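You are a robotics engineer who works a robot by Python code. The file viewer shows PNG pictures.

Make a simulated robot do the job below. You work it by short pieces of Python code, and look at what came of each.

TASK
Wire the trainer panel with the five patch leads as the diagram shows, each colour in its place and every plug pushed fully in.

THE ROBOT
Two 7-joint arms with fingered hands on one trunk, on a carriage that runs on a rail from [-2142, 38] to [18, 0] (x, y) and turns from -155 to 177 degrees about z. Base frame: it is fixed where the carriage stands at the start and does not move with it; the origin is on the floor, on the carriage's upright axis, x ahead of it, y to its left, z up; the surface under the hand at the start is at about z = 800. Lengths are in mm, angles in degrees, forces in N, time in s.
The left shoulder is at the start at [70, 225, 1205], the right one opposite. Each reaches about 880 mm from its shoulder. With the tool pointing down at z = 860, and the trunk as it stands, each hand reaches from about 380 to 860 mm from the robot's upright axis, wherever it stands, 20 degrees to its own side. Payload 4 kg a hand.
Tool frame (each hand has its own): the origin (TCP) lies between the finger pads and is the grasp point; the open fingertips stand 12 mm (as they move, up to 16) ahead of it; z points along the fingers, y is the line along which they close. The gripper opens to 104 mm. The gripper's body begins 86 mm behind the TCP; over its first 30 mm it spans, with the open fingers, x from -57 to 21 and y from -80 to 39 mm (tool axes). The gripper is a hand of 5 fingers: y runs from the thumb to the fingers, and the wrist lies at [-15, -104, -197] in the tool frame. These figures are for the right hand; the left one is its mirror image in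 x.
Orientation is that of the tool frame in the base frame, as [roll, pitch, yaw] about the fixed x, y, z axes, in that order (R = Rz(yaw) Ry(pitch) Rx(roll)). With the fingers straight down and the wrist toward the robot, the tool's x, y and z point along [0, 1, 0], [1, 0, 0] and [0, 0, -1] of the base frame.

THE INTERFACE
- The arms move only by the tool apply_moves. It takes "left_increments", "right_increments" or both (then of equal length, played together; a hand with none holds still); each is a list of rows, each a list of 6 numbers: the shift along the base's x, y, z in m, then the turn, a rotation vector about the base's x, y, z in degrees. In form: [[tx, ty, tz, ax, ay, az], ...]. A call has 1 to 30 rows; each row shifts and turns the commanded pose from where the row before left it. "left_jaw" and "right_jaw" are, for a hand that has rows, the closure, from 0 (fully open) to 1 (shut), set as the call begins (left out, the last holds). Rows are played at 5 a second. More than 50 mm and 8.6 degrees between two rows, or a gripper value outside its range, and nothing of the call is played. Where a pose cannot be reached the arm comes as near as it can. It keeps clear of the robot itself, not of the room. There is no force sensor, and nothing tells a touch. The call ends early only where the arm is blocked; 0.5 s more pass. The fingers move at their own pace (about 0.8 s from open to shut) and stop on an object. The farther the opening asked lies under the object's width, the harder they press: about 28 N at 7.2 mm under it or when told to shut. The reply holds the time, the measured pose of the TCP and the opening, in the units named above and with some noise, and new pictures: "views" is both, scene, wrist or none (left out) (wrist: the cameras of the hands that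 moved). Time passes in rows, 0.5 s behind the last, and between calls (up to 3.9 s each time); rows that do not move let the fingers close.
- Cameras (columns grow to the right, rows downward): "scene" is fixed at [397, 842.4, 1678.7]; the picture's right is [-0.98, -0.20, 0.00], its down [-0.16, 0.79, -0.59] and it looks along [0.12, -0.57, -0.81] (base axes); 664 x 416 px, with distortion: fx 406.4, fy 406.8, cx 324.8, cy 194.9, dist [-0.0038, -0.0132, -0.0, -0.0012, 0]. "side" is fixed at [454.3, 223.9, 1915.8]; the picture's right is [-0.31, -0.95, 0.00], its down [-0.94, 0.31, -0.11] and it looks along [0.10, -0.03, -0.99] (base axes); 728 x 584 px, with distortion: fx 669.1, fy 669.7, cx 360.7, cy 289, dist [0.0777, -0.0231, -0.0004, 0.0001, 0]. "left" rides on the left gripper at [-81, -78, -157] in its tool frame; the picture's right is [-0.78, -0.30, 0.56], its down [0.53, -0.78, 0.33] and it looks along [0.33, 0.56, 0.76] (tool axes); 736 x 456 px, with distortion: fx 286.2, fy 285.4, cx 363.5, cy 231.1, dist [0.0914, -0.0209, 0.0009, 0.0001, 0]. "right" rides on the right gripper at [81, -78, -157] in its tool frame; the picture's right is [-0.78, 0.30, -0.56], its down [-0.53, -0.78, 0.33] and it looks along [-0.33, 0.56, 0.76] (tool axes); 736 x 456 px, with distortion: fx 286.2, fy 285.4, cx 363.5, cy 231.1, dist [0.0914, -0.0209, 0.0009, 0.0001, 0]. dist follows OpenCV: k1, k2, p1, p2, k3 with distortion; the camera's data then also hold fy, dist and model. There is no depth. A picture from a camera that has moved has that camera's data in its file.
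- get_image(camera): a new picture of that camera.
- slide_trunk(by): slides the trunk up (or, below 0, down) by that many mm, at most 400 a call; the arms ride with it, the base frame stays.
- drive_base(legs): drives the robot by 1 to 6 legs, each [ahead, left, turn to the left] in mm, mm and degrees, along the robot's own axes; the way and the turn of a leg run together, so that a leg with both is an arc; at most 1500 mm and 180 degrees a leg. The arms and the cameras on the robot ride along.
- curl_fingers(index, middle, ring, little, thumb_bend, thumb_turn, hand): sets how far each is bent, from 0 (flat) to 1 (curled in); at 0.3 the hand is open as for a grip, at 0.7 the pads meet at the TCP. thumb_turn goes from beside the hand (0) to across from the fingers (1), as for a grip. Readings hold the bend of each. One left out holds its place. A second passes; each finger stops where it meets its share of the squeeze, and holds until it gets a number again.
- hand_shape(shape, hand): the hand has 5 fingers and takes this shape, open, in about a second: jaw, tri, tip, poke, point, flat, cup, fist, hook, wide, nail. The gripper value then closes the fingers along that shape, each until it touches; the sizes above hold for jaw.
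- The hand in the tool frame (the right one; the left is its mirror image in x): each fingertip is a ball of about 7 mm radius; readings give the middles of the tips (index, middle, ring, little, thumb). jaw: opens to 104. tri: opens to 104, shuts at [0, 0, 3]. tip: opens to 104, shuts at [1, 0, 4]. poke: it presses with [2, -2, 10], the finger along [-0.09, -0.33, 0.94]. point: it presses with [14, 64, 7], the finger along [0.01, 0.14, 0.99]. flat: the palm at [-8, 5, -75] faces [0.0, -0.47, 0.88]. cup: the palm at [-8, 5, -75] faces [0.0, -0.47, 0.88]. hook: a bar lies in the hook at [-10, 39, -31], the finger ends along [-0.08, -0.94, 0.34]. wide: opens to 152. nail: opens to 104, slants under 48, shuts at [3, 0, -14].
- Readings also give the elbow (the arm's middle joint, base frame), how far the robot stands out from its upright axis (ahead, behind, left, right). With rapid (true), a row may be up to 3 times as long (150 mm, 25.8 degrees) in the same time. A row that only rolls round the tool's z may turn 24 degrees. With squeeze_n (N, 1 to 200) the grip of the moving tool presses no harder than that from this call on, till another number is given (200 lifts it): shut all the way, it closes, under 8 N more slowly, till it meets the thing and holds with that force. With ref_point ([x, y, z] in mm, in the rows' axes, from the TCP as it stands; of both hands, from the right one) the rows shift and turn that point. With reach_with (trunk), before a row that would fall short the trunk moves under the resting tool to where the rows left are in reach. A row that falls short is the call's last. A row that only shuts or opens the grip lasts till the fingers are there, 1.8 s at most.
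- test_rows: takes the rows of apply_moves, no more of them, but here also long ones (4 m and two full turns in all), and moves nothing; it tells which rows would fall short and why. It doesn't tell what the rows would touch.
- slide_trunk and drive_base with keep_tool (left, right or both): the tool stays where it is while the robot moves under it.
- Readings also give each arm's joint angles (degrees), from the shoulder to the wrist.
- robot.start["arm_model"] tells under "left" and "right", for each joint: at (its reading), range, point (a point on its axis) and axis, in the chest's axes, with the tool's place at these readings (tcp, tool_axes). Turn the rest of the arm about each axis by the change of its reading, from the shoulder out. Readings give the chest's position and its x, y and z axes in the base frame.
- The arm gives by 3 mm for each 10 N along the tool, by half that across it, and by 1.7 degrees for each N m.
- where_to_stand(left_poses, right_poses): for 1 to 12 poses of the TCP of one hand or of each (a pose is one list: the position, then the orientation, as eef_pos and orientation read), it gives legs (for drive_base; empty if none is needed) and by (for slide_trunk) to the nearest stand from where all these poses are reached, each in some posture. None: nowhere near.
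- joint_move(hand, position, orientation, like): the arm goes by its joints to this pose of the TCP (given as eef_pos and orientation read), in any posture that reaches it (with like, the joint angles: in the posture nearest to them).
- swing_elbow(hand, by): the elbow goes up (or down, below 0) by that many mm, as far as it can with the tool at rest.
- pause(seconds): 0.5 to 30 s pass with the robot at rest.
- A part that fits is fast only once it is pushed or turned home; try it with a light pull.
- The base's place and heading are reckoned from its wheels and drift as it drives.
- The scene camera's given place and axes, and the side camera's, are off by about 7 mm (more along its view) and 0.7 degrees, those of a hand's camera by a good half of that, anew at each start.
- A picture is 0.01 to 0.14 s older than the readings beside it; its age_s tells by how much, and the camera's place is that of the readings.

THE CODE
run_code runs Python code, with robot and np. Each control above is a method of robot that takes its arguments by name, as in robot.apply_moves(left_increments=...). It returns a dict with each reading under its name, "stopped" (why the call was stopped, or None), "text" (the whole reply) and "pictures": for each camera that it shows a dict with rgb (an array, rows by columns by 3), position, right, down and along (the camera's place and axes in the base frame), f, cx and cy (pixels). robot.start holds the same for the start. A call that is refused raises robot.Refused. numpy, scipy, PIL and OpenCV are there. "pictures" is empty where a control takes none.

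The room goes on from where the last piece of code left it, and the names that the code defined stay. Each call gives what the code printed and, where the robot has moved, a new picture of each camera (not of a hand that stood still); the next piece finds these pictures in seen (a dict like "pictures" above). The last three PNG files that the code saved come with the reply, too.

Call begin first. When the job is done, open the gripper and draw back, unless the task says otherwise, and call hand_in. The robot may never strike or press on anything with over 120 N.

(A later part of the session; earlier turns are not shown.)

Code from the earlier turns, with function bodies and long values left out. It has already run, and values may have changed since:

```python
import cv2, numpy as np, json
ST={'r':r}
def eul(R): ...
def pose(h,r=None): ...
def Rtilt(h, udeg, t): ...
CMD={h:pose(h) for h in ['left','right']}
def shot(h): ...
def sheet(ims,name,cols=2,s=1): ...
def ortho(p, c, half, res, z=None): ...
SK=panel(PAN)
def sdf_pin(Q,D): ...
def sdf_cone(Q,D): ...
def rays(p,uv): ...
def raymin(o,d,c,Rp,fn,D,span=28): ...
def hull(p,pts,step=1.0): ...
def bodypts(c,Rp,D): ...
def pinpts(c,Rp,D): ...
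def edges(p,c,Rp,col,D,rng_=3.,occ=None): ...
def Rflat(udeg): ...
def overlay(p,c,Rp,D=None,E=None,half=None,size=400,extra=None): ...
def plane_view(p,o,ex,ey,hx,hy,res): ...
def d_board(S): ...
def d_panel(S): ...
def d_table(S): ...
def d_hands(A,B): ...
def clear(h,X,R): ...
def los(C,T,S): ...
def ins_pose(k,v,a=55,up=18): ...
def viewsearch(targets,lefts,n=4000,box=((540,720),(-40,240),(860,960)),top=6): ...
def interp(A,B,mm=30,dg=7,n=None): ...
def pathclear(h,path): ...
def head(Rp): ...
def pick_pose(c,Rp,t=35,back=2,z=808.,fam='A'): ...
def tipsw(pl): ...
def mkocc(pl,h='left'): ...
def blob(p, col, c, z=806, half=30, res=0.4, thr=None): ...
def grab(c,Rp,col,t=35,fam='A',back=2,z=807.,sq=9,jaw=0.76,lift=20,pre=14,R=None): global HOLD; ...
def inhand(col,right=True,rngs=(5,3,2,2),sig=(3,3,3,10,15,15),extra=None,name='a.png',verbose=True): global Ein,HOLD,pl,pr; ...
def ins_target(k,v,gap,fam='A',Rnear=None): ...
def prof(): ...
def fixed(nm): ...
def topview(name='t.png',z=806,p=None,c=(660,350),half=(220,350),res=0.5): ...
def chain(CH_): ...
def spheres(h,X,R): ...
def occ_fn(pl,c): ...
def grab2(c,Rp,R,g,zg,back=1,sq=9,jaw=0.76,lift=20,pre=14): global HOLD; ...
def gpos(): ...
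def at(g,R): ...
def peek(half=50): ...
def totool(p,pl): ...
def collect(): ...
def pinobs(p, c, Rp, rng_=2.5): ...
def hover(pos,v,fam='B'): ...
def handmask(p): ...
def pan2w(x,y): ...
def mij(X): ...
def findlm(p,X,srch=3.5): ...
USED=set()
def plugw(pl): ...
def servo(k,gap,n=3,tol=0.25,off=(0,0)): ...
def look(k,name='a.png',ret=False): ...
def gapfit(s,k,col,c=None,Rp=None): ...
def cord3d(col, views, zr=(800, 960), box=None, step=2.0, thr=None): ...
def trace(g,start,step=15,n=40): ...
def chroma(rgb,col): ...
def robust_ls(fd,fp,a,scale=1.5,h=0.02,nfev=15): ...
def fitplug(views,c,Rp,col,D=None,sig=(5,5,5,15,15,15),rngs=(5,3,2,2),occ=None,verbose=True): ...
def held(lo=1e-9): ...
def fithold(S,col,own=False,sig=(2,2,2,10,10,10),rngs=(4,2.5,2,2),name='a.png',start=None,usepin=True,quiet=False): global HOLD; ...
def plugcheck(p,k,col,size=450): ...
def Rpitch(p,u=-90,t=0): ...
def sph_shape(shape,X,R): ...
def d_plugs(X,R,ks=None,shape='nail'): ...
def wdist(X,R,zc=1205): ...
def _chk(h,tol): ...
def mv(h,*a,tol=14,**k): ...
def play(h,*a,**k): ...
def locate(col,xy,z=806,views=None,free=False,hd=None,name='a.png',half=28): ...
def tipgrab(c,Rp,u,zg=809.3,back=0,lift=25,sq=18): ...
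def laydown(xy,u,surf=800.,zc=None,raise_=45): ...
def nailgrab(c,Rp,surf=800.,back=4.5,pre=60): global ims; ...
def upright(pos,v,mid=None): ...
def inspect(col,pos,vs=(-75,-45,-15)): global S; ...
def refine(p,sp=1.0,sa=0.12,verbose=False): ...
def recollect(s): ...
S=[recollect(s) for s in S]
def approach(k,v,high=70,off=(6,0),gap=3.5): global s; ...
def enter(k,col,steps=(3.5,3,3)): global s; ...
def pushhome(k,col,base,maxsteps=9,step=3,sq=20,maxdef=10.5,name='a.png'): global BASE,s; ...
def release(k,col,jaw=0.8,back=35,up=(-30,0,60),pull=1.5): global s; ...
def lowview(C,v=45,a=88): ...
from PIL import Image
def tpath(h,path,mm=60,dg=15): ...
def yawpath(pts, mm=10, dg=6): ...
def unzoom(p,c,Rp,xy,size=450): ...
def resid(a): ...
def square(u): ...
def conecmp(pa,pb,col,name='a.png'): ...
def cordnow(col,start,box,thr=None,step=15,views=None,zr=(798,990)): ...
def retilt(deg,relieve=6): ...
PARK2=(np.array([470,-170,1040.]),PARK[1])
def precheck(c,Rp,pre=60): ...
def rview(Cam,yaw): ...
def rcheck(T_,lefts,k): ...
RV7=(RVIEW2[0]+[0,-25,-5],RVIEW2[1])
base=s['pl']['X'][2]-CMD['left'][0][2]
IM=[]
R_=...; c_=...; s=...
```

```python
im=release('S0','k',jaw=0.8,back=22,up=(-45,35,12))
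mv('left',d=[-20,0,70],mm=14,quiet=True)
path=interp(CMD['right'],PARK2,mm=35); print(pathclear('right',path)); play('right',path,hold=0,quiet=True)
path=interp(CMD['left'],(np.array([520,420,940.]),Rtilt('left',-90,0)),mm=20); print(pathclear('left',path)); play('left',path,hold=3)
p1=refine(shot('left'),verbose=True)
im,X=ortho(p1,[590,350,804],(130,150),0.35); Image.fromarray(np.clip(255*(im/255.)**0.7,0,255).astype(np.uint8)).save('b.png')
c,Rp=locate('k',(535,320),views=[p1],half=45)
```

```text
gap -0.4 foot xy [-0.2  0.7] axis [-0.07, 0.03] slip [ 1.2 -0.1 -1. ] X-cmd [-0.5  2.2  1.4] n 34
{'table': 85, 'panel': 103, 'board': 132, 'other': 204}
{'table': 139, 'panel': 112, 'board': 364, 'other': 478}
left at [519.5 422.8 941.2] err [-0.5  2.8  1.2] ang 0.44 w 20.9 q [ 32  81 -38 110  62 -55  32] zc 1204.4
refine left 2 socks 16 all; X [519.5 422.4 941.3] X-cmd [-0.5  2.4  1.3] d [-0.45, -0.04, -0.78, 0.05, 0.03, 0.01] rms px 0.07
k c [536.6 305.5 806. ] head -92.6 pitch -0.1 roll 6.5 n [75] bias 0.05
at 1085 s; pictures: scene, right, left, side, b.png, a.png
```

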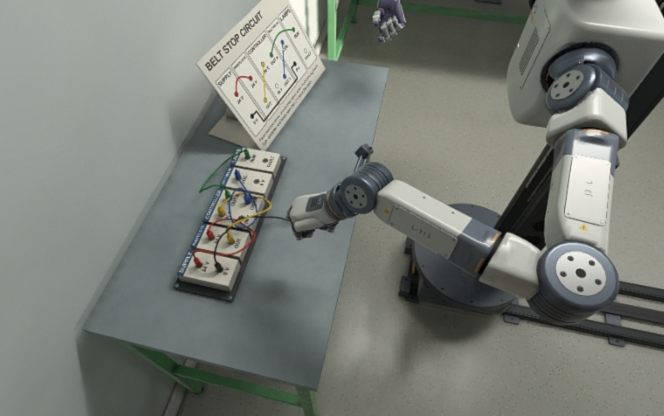

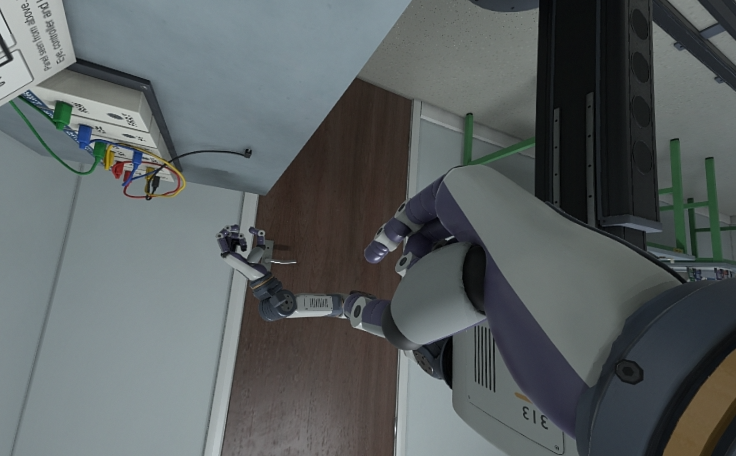

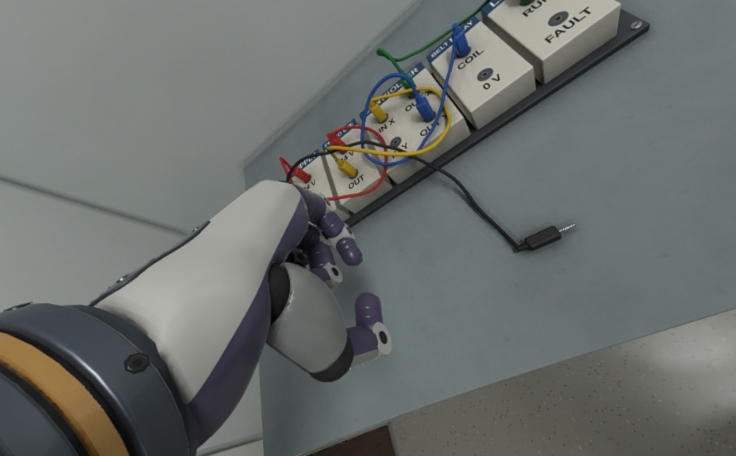

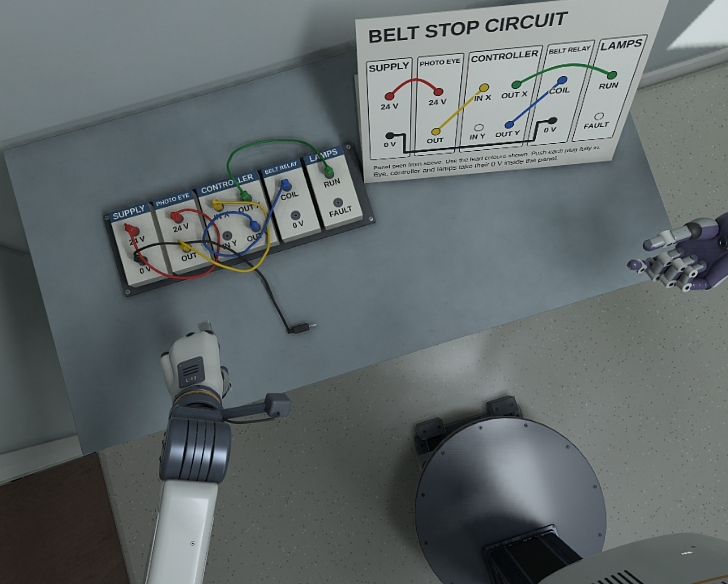

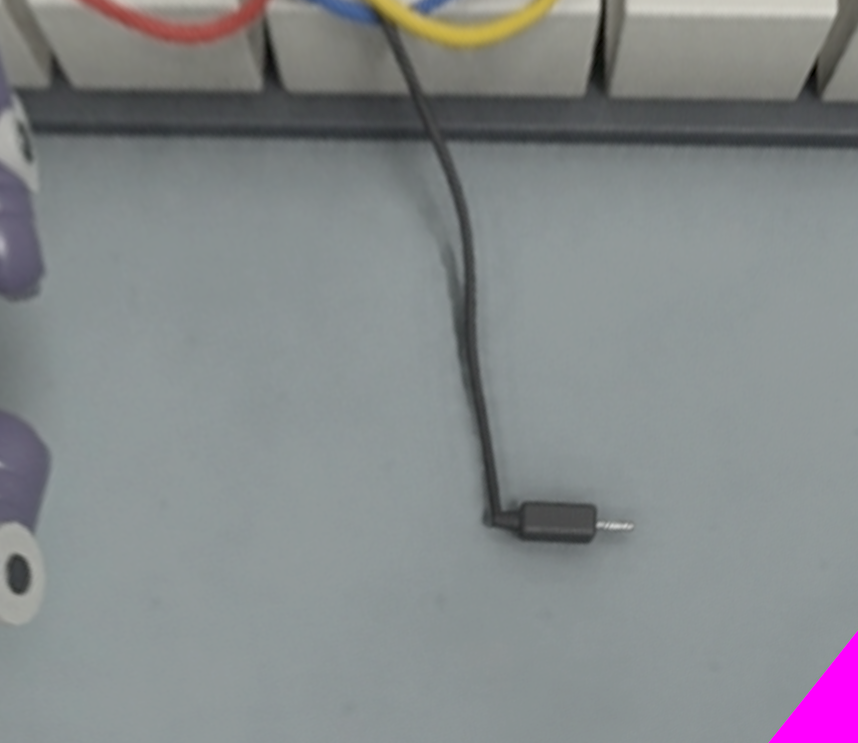

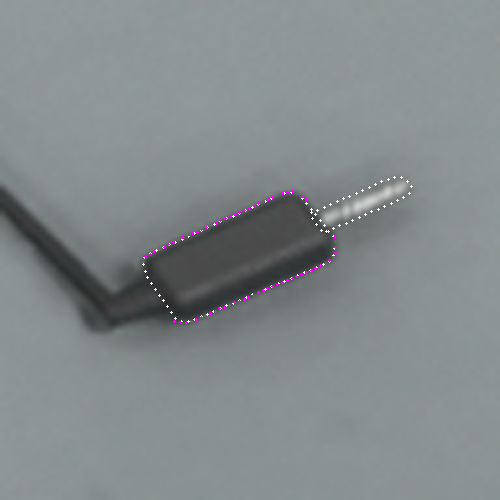

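```python
pts=[(CMD['left'][0],-90,0),([537,305,876],-92.6,0),([537,305,813],-92.6,0),([520,318,825],-160,0),([524,340,825],-232,0),([524,340,813],-232,0)]
t=tpath('left',yawpath(pts,mm=70,dg=14),mm=80,dg=15)[1]; print(t[:200])
if t.startswith('every'):
    tipgrab(c,Rp,head(Rp),zg=809.2,back=0,lift=12)
    ims=[]; peek(80); sheet(ims,'a.png',1,4)
```

```text
every row is in reach
left fingertips at the last pose, as now bent (base frame): [[508.0, 333.0, 828.0], [532.0, 337.0, 863.0], [545.0, 326.0, 869.0], [552.0, 318.0, 876.0], [537.0, 356.0, 830.0]]
{'table': 65, 'panel': 111, 'board': 252, 'other': 361} {'table': 2, 'panel': 93, 'board': 236, 'other': 364}
pose error [-1.7  0.6  2.1] socks 12
down   18.6 [-0.1, 16.6, 4.5] [0.1, -18.7, 3.1]
  z short by 0.2
closed 7.3 [-0.9, 9.5, 4.0] [0.6, -11.0, 2.5]
lifted 7.3 [-0.9, 9.5, 4.0] [0.6, -11.0, 2.5]
held 20.6
7.3 [[-0.9, 9.5, 4.0], [0.6, -11.0, 2.5]]
at 1094 s; pictures: scene, left, side, a.png
```

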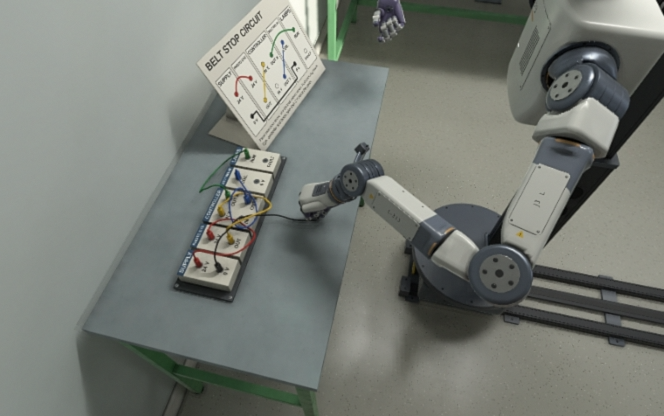

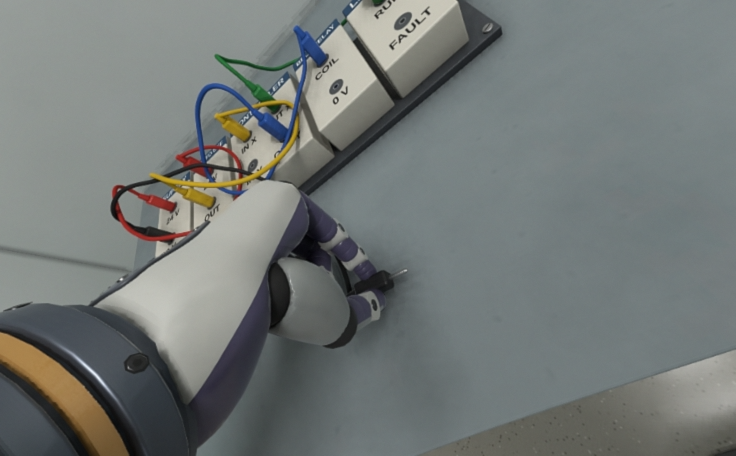

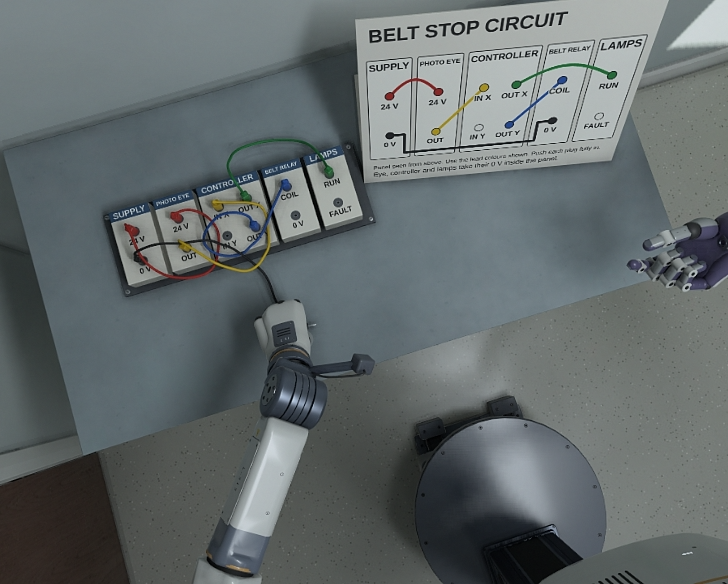

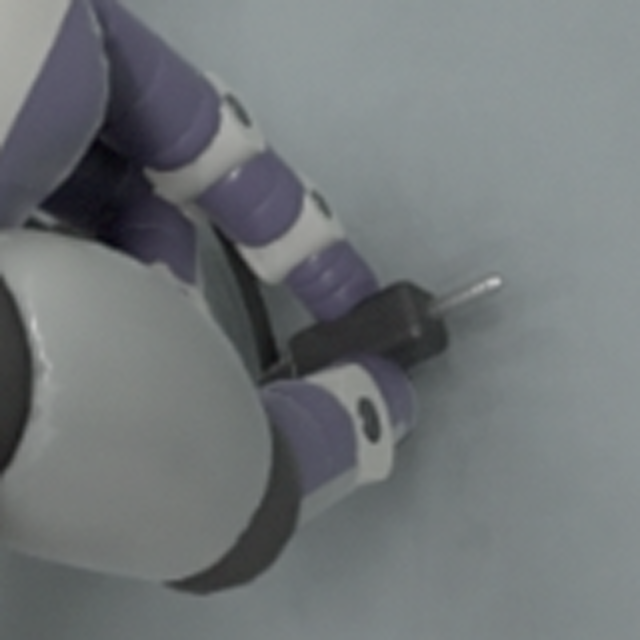

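```python
X0=CMD['left'][0].copy()
path=yawpath([(X0,-92.6,0),([519,320,826],-160,0),([524,344,826],-233,0)],mm=7,dg=5.5); print(len(path),pathclear('left',path))
play('left',path,hold=1); print(held())
laydown((524,344),-233,raise_=55)
path=yawpath([(CMD['left'][0],-233,0),([505,380,900],-160,0),([505,435,915],-90,0)],mm=20,dg=7); print(pathclear('left',path)); play('left',path,hold=3,quiet=True)
p1=refine(shot('left'),verbose=True)
im,X=ortho(p1,[570,350,804],(110,130),0.3); Image.fromarray(np.clip(255*(im/255.)**0.7,0,255).astype(np.uint8)).save('b.png')
c,Rp=locate('k',(524,344),views=[p1],half=35); precheck(c,Rp)
```

```text
27 {'table': 12, 'panel': 92, 'board': 236, 'other': 371}
left at [524.3 348.  826.5] err [0.3 4.  0.5] ang 0.37 w 7.3 q [  58   41  -61   56   95 -108 -130] zc 1205.4
20.2
held 20.2
{'table': 59, 'panel': 134, 'board': 275, 'other': 455}
refine left 1 socks 15 all; X [504.4 437.  916.2] X-cmd [-0.6  2.   1.2] d [-0.84, 1.38, -0.16, 0.07, 0.04, 0.16] rms px 0.07
k c [522.1 348.7 806. ] head 165.7 pitch 2.0 roll 34.8 n [71] bias 0.30
{'table': -8, 'panel': -16, 'board': 110, 'other': 343} every row is in reach
left fingertips at the last pose, as now bent (base frame): [[512.0, 376.0, 800.0], [539.0, 344.0, 839.0], [533.0, 341.0, 857.0], [530.0, 341.0, 870.0], [502.0, 335.0, 800.0]]
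at 1111 s; pictures: scene, left, side, b.png, a.png
```

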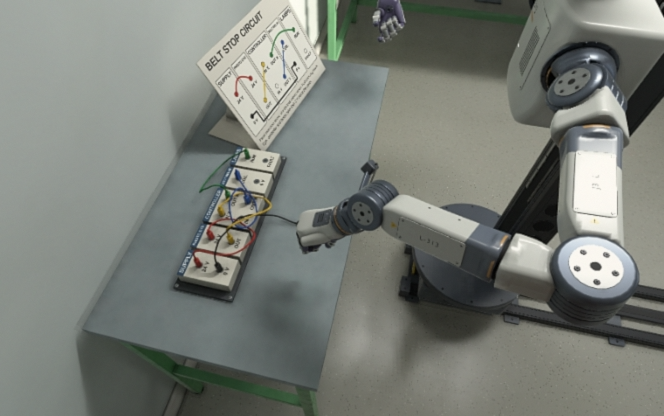

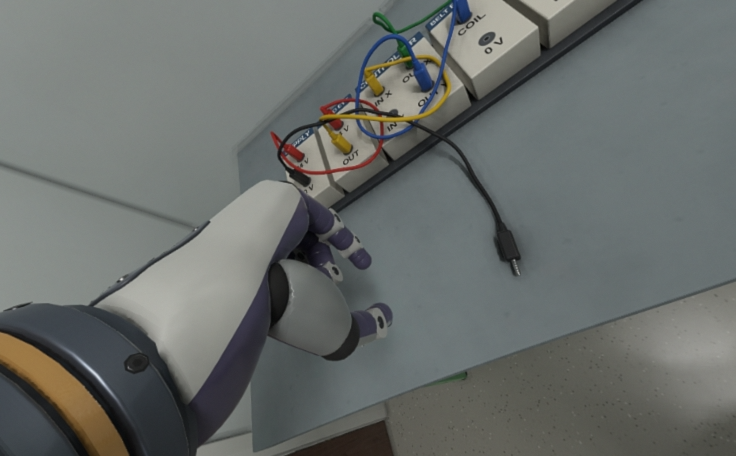

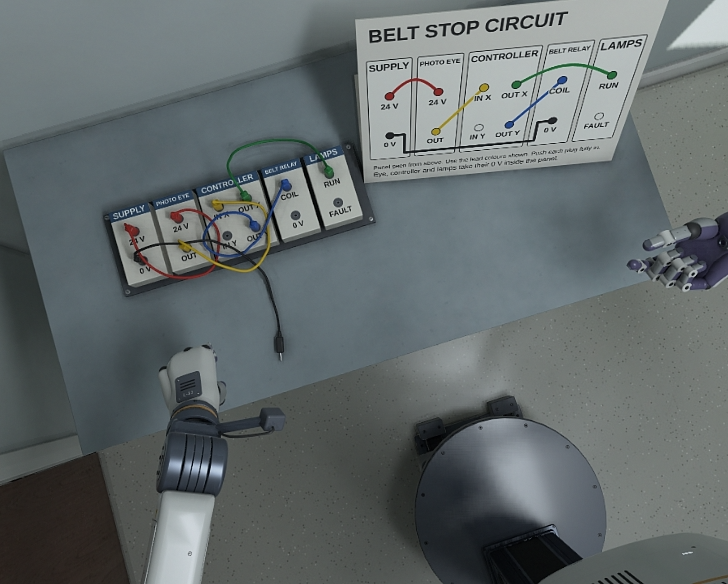

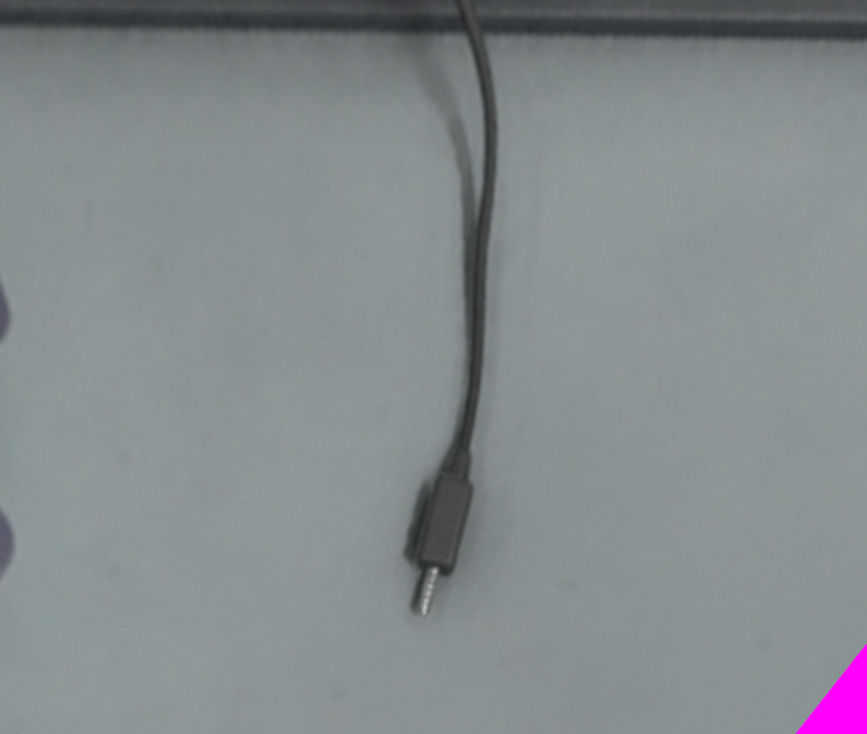

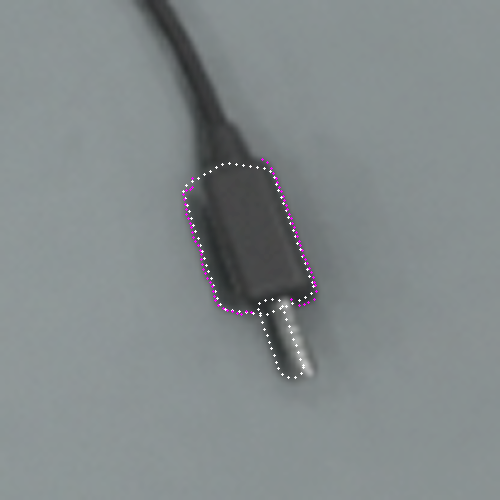

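```python
print(CMD['left'][0],pose('left')[0],ST['r']['left_shape'],held(),USED)
p1=refine(shot('left'),verbose=True); pS=fixed('side')
im,X=ortho(p1,[525,346,812],40,0.1); im=np.clip(255*(im/255.)**0.6,0,255).astype(np.uint8).copy()
for d in range(-40,41,10):
    i=int((40-d)/0.1); cv2.putText(im,str(525+d),(4,i+4),0,0.45,(255,255,0)); cv2.line(im,(36,i),(48,i),(255,255,0)); cv2.putText(im,str(346+d),(i-14,14),0,0.45,(255,255,0)); cv2.line(im,(i,18),(i,30),(255,255,0))
Image.fromarray(im).save('a.png')
im,X=ortho(pS,[525,346,812],40,0.1); Image.fromarray(np.clip(255*(im/255.)**0.6,0,255).astype(np.uint8)).save('b.png')
print(p1['position'])
```

```text
[505. 435. 915.] [505.5 436.3 915.9] tip 42.6 {'COIL', 'OUTY', 'P24', 'S24', 'OUTX', 'RUN', 'POUT', 'INX', 'S0'}
refine left 1 socks 15 all; X [504.4 437.  916.2] X-cmd [-0.6  2.   1.2] d [-0.84, 1.38, -0.16, 0.07, 0.04, 0.16] rms px 0.07
[ 428.1  355.2 1080.3]
at 1111 s; pictures: a.png, b.png
```

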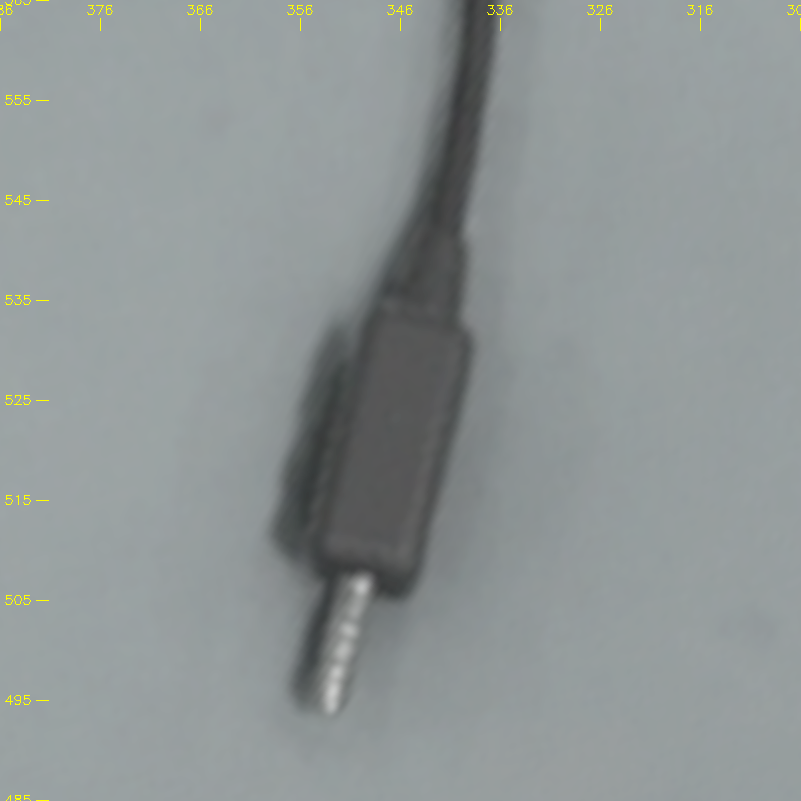

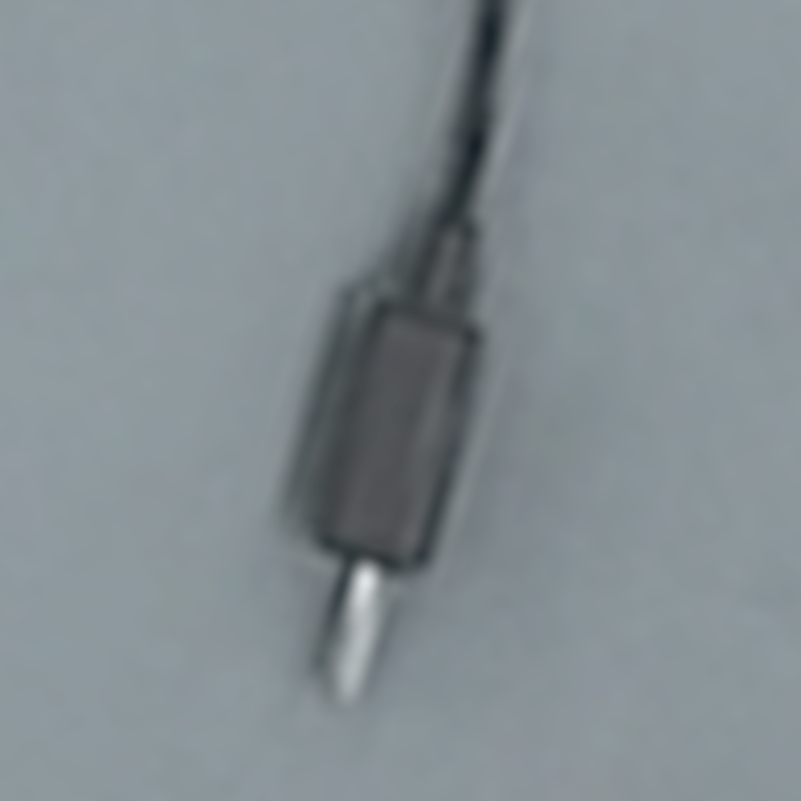

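```python
c=np.array([521.4,346.6,806.]); Rp=Rflat(167)
pts=[(CMD['left'][0],-90,0),([521,347,876],-13,0),([521,347,813],-13,0),([537,369,825],-76,0),([537,369,813],-76,0)]
t=tpath('left',yawpath(pts,mm=70,dg=14),mm=80,dg=15)[1]; print(t[:200])
if t.startswith('every'):
    tipgrab(c,Rp,-13,zg=809.2,back=0,lift=10)
    ims=[]; peek(80); sheet(ims,'a.png',1,4)
```

```text
every row is in reach
left fingertips at the last pose, as now bent (base frame): [[557.0, 376.0, 810.0], [532.0, 378.0, 861.0], [524.0, 393.0, 869.0], [520.0, 405.0, 876.0], [516.0, 365.0, 811.0]]
{'table': 65, 'panel': 143, 'board': 263, 'other': 349} {'table': 2, 'panel': 131, 'board': 232, 'other': 347}
pose error [0.6 2.8 1.6] socks 0
down   21.9 [0.2, 16.6, 3.6] [0.5, -17.9, 2.9]
  z short by 1.0
closed 8.2 [-1.0, 10.7, 4.2] [0.0, -10.9, 1.8]
lifted 8.2 [-1.0, 10.7, 4.2] [0.0, -10.9, 1.8]
held 21.8
8.2 [[-1.0, 10.7, 4.2], [0.0, -10.9, 1.8]]
at 1120 s; pictures: scene, left, side, a.png
```

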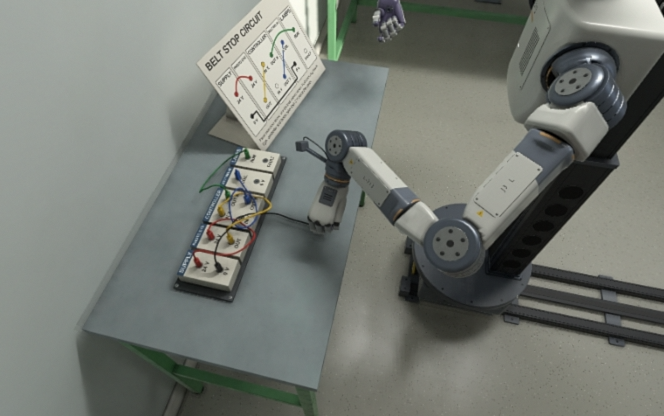

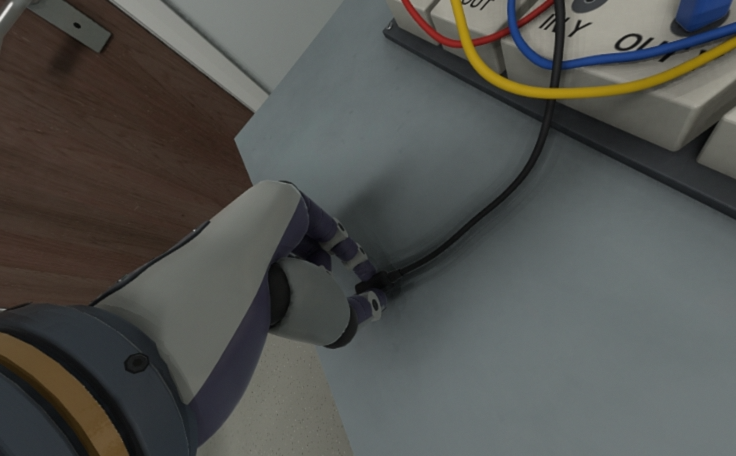

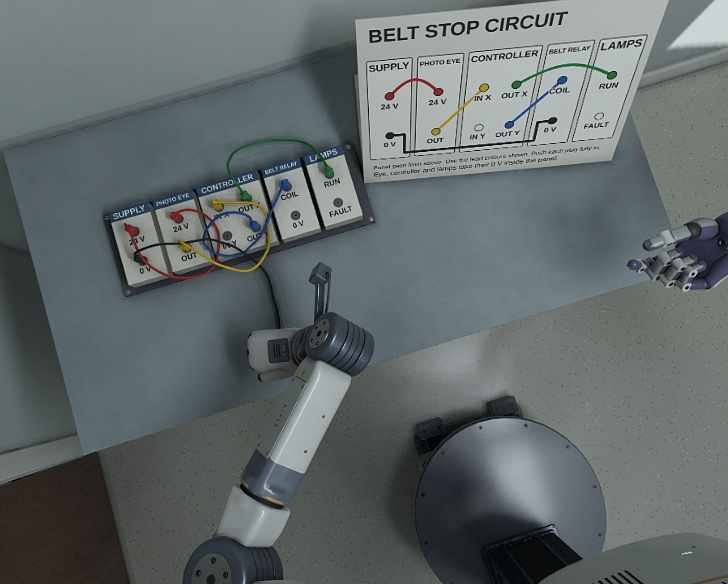

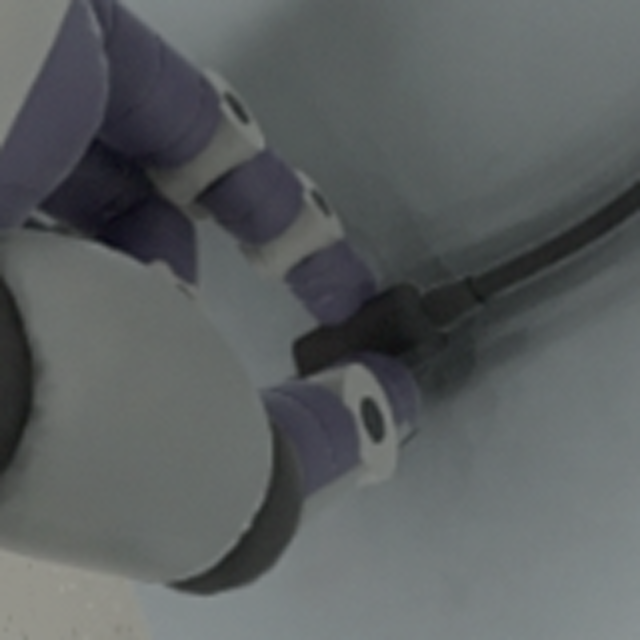

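```python
X0=CMD['left'][0].copy()
play('left',yawpath([(X0,-13,0),([536,370,823],-76,0)],mm=6,dg=5),hold=1); print(held())
laydown((536,370),-76,raise_=50)
path=interp(CMD['left'],(np.array([540,450,905.]),Rtilt('left',-90,0)),mm=15); print(pathclear('left',path)); play('left',path,hold=3,quiet=True)
p1=refine(shot('left'),verbose=True)
c,Rp=locate('k',(536,370),views=[p1],half=35); precheck(c,Rp)
def ruler(p,cx,cy,name,z=812):
    im,X=ortho(p,[cx,cy,z],40,0.1); im=np.clip(255*(im/255.)**0.6,0,255).astype(np.uint8).copy()
    for d in range(-30,31,10):
        i=int((40-d)/0.1); cv2.putText(im,str(cx+d),(4,i+4),0,0.45,(255,255,0)); cv2.line(im,(36,i),(48,i),(255,255,0)); cv2.putText(im,str(cy+d),(i-14,14),0,0.45,(255,255,0)); cv2.line(im,(i,18),(i,30),(255,255,0))
    Image.fromarray(im).save(name)
ruler(p1,536,370,'b.png')
```

```text
left at [537.  372.4 824.6] err [1.  2.4 1.6] ang 0.49 w 8.2 q [ 44  68 -66 106  35 -56  66] zc 1204.6
21.8
held 21.7
{'table': 57, 'panel': 110, 'board': 311, 'other': 418}
refine left 1 socks 13 all; X [539.9 451.7 906.7] X-cmd [-0.1  1.7  1.7] d [-0.63, 0.13, -0.11, -0.06, -0.01, -0.0] rms px 0.06
k c [534.2 372.  806. ] head 147.3 pitch 1.8 roll 38.3 n [75] bias 0.33
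{'table': -8, 'panel': 15, 'board': 120, 'other': 334} every row is in reach
left fingertips at the last pose, as now bent (base frame): [[533.0, 401.0, 800.0], [547.0, 362.0, 840.0], [542.0, 362.0, 857.0], [539.0, 361.0, 870.0], [510.0, 364.0, 801.0]]
at 1132 s; pictures: scene, left, side, a.png, b.png
```

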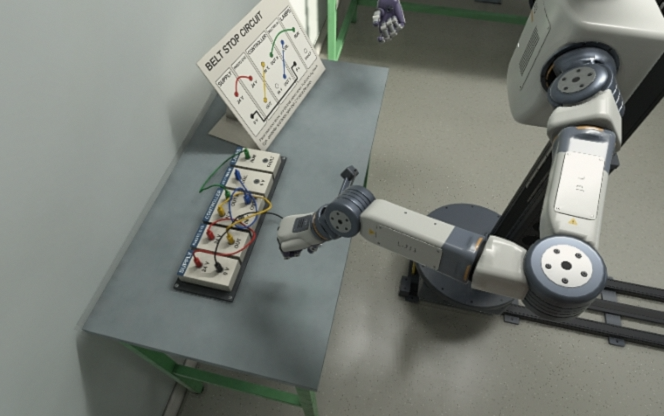

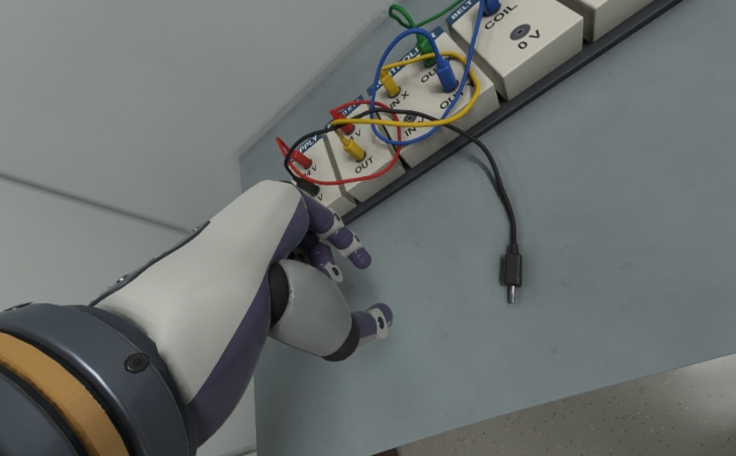

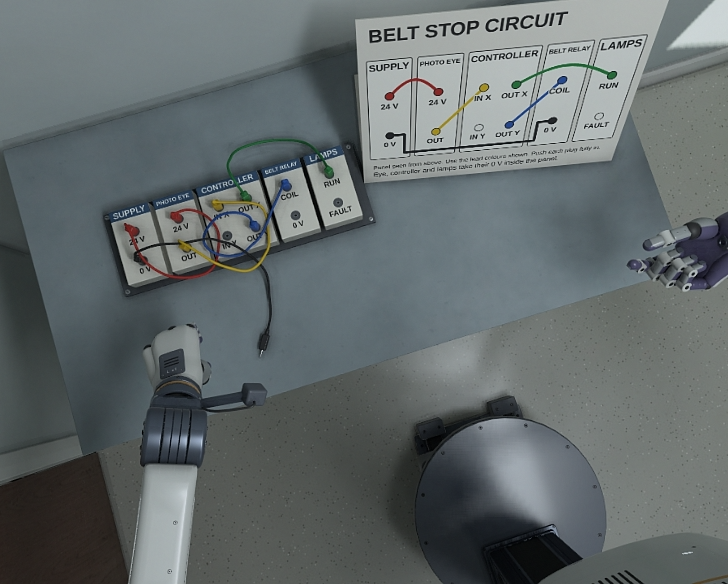

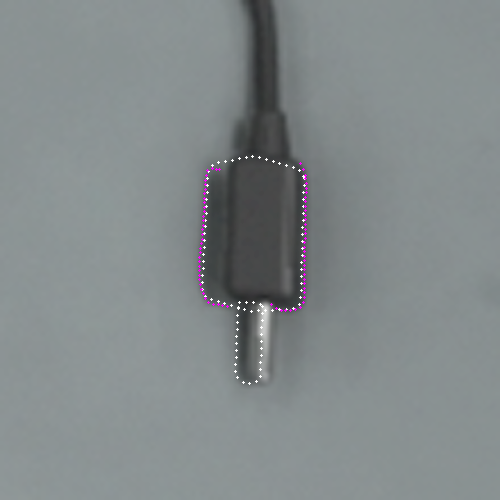

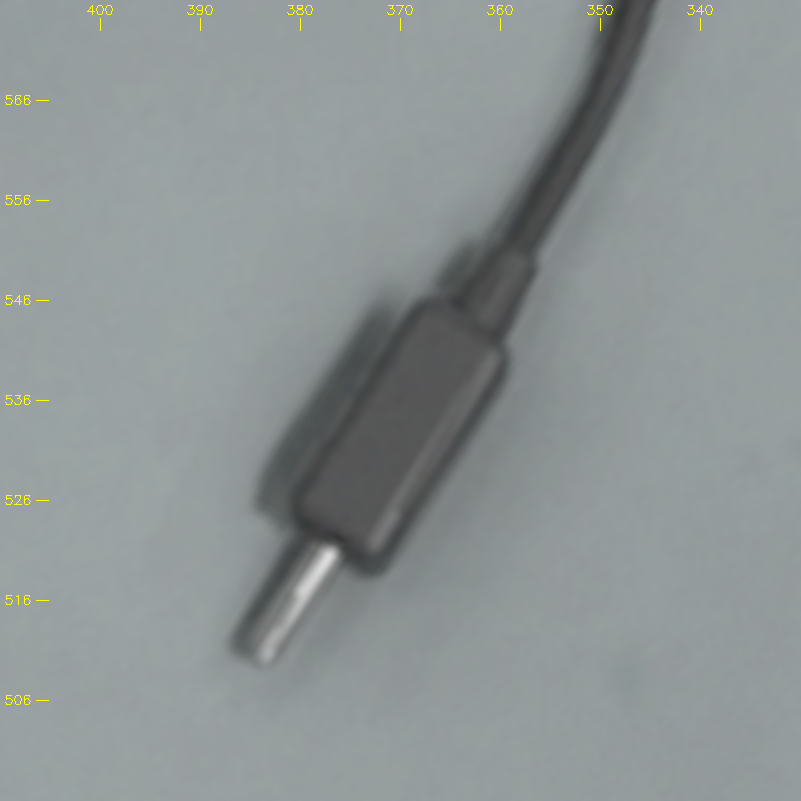

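```python
c=np.array([533.4,370.3,806.]); Rp=Rflat(143)
if precheck(c,Rp):
    nailgrab(c,Rp,surf=799.4,back=4.0); sheet(ims,'a.png',1,5)
```

```text
{'table': -8, 'panel': 27, 'board': 125, 'other': 325} every row is in reach
left fingertips at the last pose, as now bent (base frame): [[533.0, 399.0, 800.0], [545.0, 359.0, 840.0], [539.0, 359.0, 857.0], [537.0, 359.0, 870.0], [508.0, 364.0, 801.0]]
{'table': 58, 'panel': 55, 'board': 147, 'other': 325} {'table': 1, 'panel': 27, 'board': 125, 'other': 334}
left at [523.5 381.5 859.2] err [-0.3  3.   0.8] ang 0.63 w 23.6 q [  75   35 -102   77   47 -116   79] zc 1204.0
pose error [-0.6  2.5  1.8] socks 0
down   23.7 [-3.3, 19.8, -13.9] [-2.3, -20.3, -14.6]
  z short by 0.3
closed 7.4 [-4.2, 9.2, -14.1] [-2.7, -12.9, -14.8]
lifted 7.3 [-4.2, 9.2, -14.1] [-3.6, -12.5, -14.8]
held 21.7
7.3 [[-4.2, 9.2, -14.1], [-3.6, -12.5, -14.8]]
at 1143 s; pictures: scene, left, side, a.png
```

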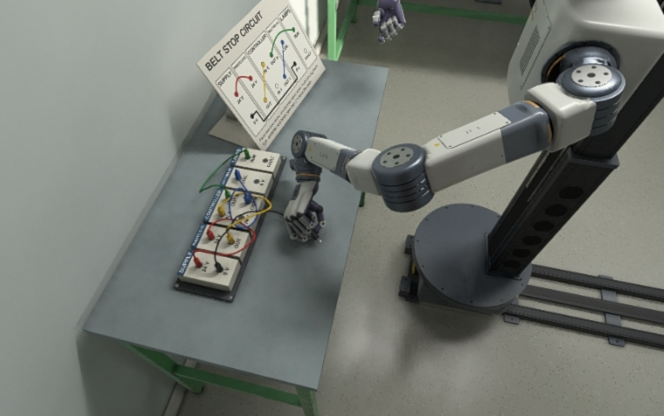

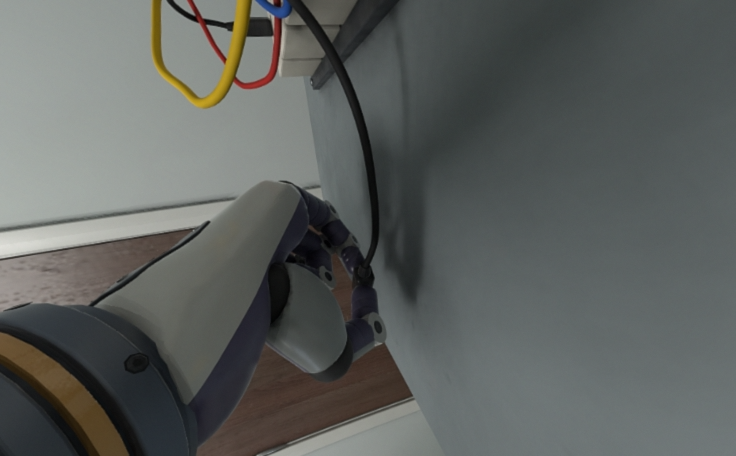

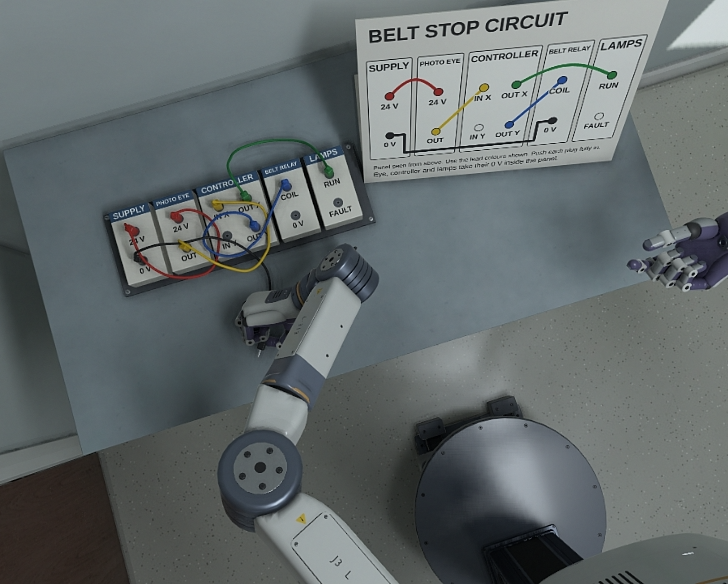

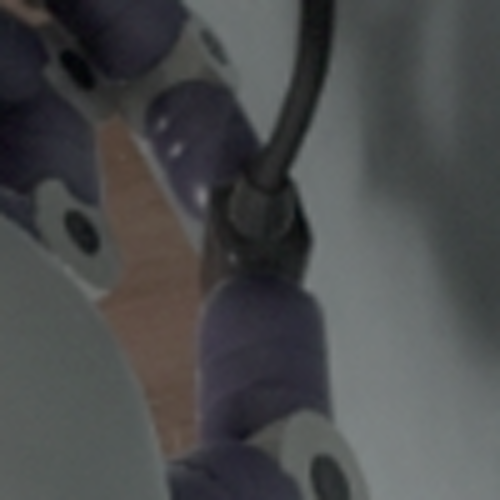

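```python
mv('left',d=[3,-3,15],mm=8,quiet=True)
upright([655,265,878],-45,mid=[565,325,882])
path=interp(CMD['right'],RV7); print(pathclear('right',path)); play('right',path,hold=3)
inspect('k',[655,265,878],vs=(-72,-45,-17))
for v in (-45,-30,-15,-5,5,15):
    T_=hover(SK['R0']+[0,0,-14],v); d=d_plugs(*T_); print(v,{a:b for a,b in d.items() if b<40},wdist(*T_),clear('left',*T_))
```

```text
{'table': 40, 'panel': 52, 'board': 138, 'other': 321}
7.3 [[-4.2, 9.2, -14.1], [-3.6, -12.5, -14.8]]
left at [658.2 263.5 896.9] err [-1.1  1.7  0.5] ang 0.64 w 7.3 q [ 64  56 -85 100  21 -51 130] zc 1205.7
7.3 [[-4.2, 9.2, -14.1], [-3.6, -12.5, -14.8]]
{'table': 64, 'panel': 124, 'board': 51, 'other': 129}
right at [570.2 106.4 922.4] err [ 1.5  0.5 -1.1] ang 0.3 w 25.3 q [ 58  21 -78  68 -42  51 -62] zc 1205.9
hold [-1.3 -1.2 -8.2] [0.695, -0.054, 0.717] tip [17.4 -2.6 11.1] sd [0.18, 0.33, 0.33] n [26, 42, 42] marks [(15, 4), (20, 4), (27, 4)] pin [(-0.0, 3.8), (-0.2, 3.8), (0.15, 3.9)] tips in plug [[-5.5, -9.7, 2.4], [-5.7, 11.8, 2.6]]
-45 {'COIL': 25, 'OUTY': 1, 'OUTX': 22} 522 {'table': 44, 'panel': 2, 'board': 122, 'other': 114}
-30 {'COIL': 32, 'OUTY': 5, 'OUTX': 31} 519 {'table': 44, 'panel': 2, 'board': 113, 'other': 71}
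-15 {'COIL': 37, 'OUTY': 5} 531 {'table': 44, 'panel': 2, 'board': 106, 'other': 28}
-5 {'COIL': 39, 'OUTY': 10} 547 {'table': 44, 'panel': 2, 'board': 102, 'other': 1}
5 {'COIL': 39, 'OUTY': 17} 568 {'table': 44, 'panel': 4, 'board': 99, 'other': -18}
15 {'COIL': 37, 'OUTY': 23} 593 {'table': 44, 'panel': 4, 'board': 96, 'other': -18}
at 1157 s; pictures: scene, right, left, side, a.png
```

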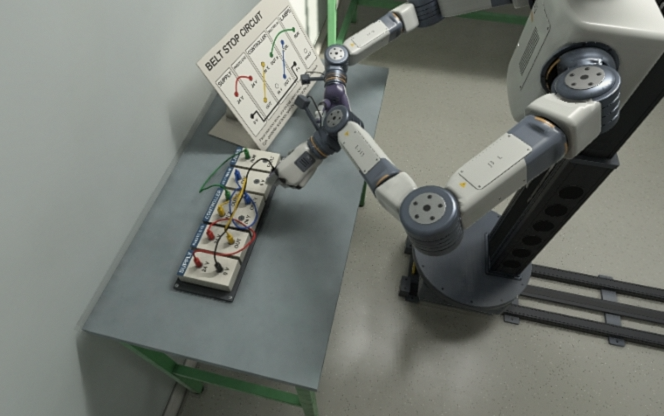

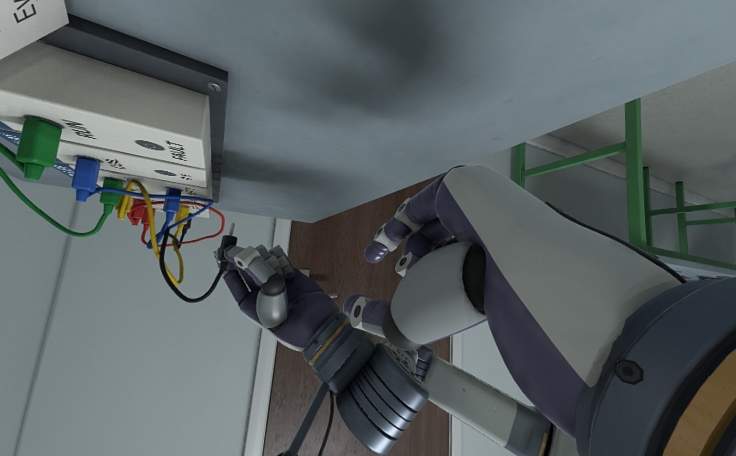

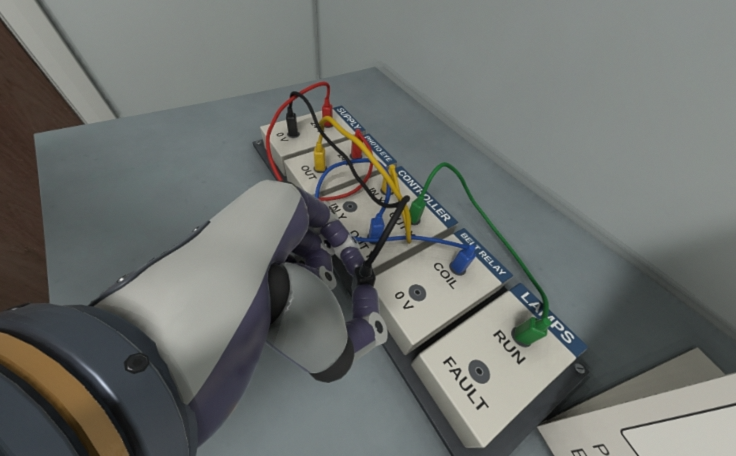

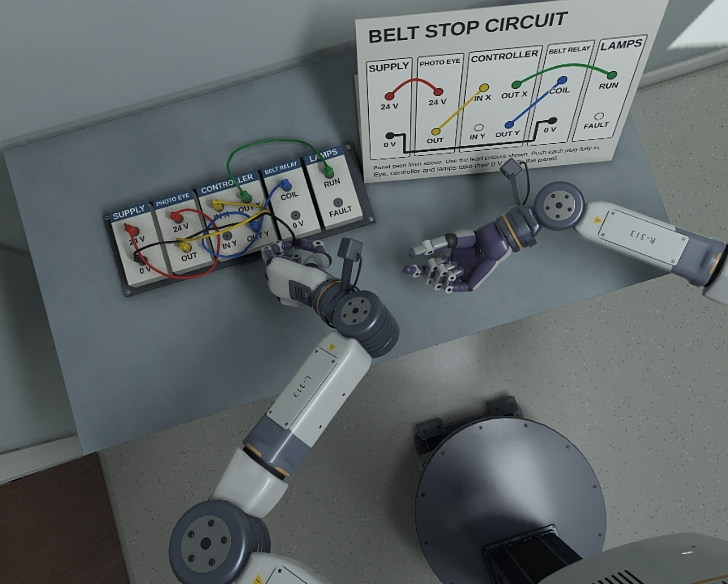

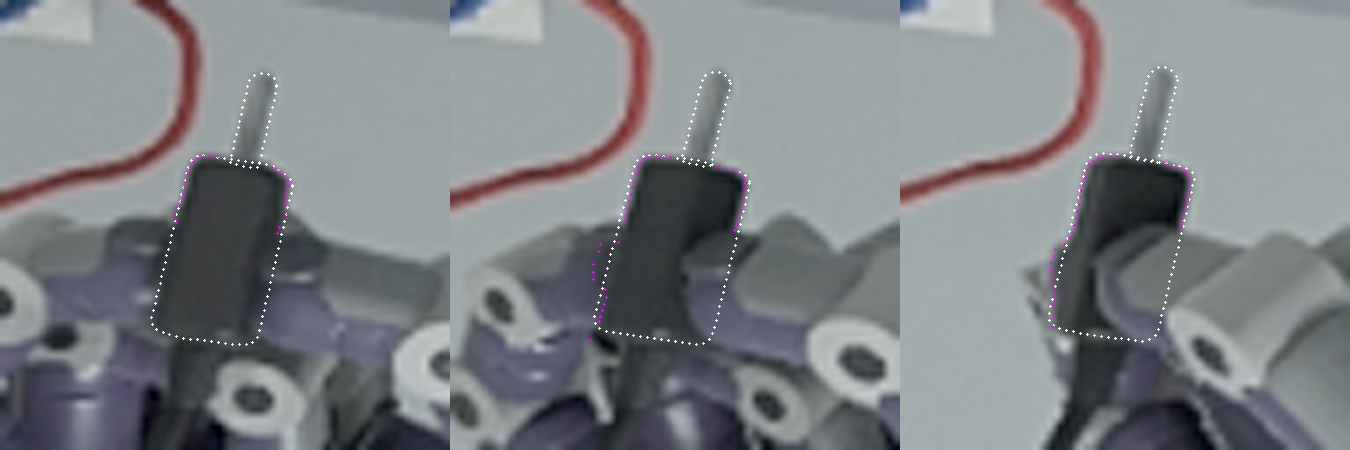

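```python
lefts=[hover(SK['R0']+[0,0,dz],3) for dz in (-14,7,35)]
for Cam,yaw in (([640,-120,912],-4),([638,-145,912],-4),([640,-120,912],6),([640,-135,912],3)):
    rcheck(rview(Cam,yaw),lefts,'R0')
```

```text
[563.  57. 915.] board 48 table 55 panel 144 other [30, 41, 61] uv [176. 208.] dist 389 los board 71
[561.  32. 915.] board 44 table 55 panel 161 other [52, 62, 79] uv [179. 211.] dist 414 los board 69
[534.  41. 915.] board 47 table 55 panel 177 other [49, 59, 76] uv [ 88. 194.] dist 389 los board 71
[543.  31. 915.] board 43 table 55 panel 175 other [55, 64, 81] uv [121. 202.] dist 404 los board 70
at 1157 s; pictures: none, as the robot has not moved
```

```python
T_=rview([638,-135,912],3); path=interp(CMD['right'],T_,mm=15); print(pathclear('right',path)); play('right',path,hold=1)
approach('R0',3,high=28,off=(-3,-3)); conecmp(S[-1]['pl'],s['pl'],'k',name='b.png')
```

```text
{'table': 55, 'panel': 131, 'board': 45, 'other': 102}
right at [541.3  30.7 914.5] err [ 0.8 -0.3 -0.1] ang 0.18 w 25.3 q [ 56  32 -77  75 -40  57 -67] zc 1205.9
{'table': 93, 'panel': 52, 'board': 116, 'other': 78} {'table': 65, 'panel': 23, 'board': 106, 'other': 65} {'COIL': 40, 'OUTY': 15, 'P24': 140, 'S24': 208, 'OUTX': 51, 'RUN': 50, 'POUT': 125, 'INX': 84, 'S0': 197}
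left at [718.  258.2 870.4] err [-0.1  0.8  1.5] ang 0.64 w 6.4 q [ 63  26 -82  73  11 -92 160] el [ 350  356 1064] zc 1203.1
  tip-socket [0.24, 0.72, 8.07] axis [0.008, -0.003] marks 19
  tip-socket [-0.35, -0.23, 3.58] axis [0.008, -0.003] marks 21
  model tip [-0.36, -0.23, 3.59] right pin off None w 6.4 [[-4.0, 9.3, -12.5], [-1.8, -13.1, -14.9]] (21, 1)
mm per px 0.66693132164055
at 1164 s; pictures: scene, right, left, side, a.png, b.png
```

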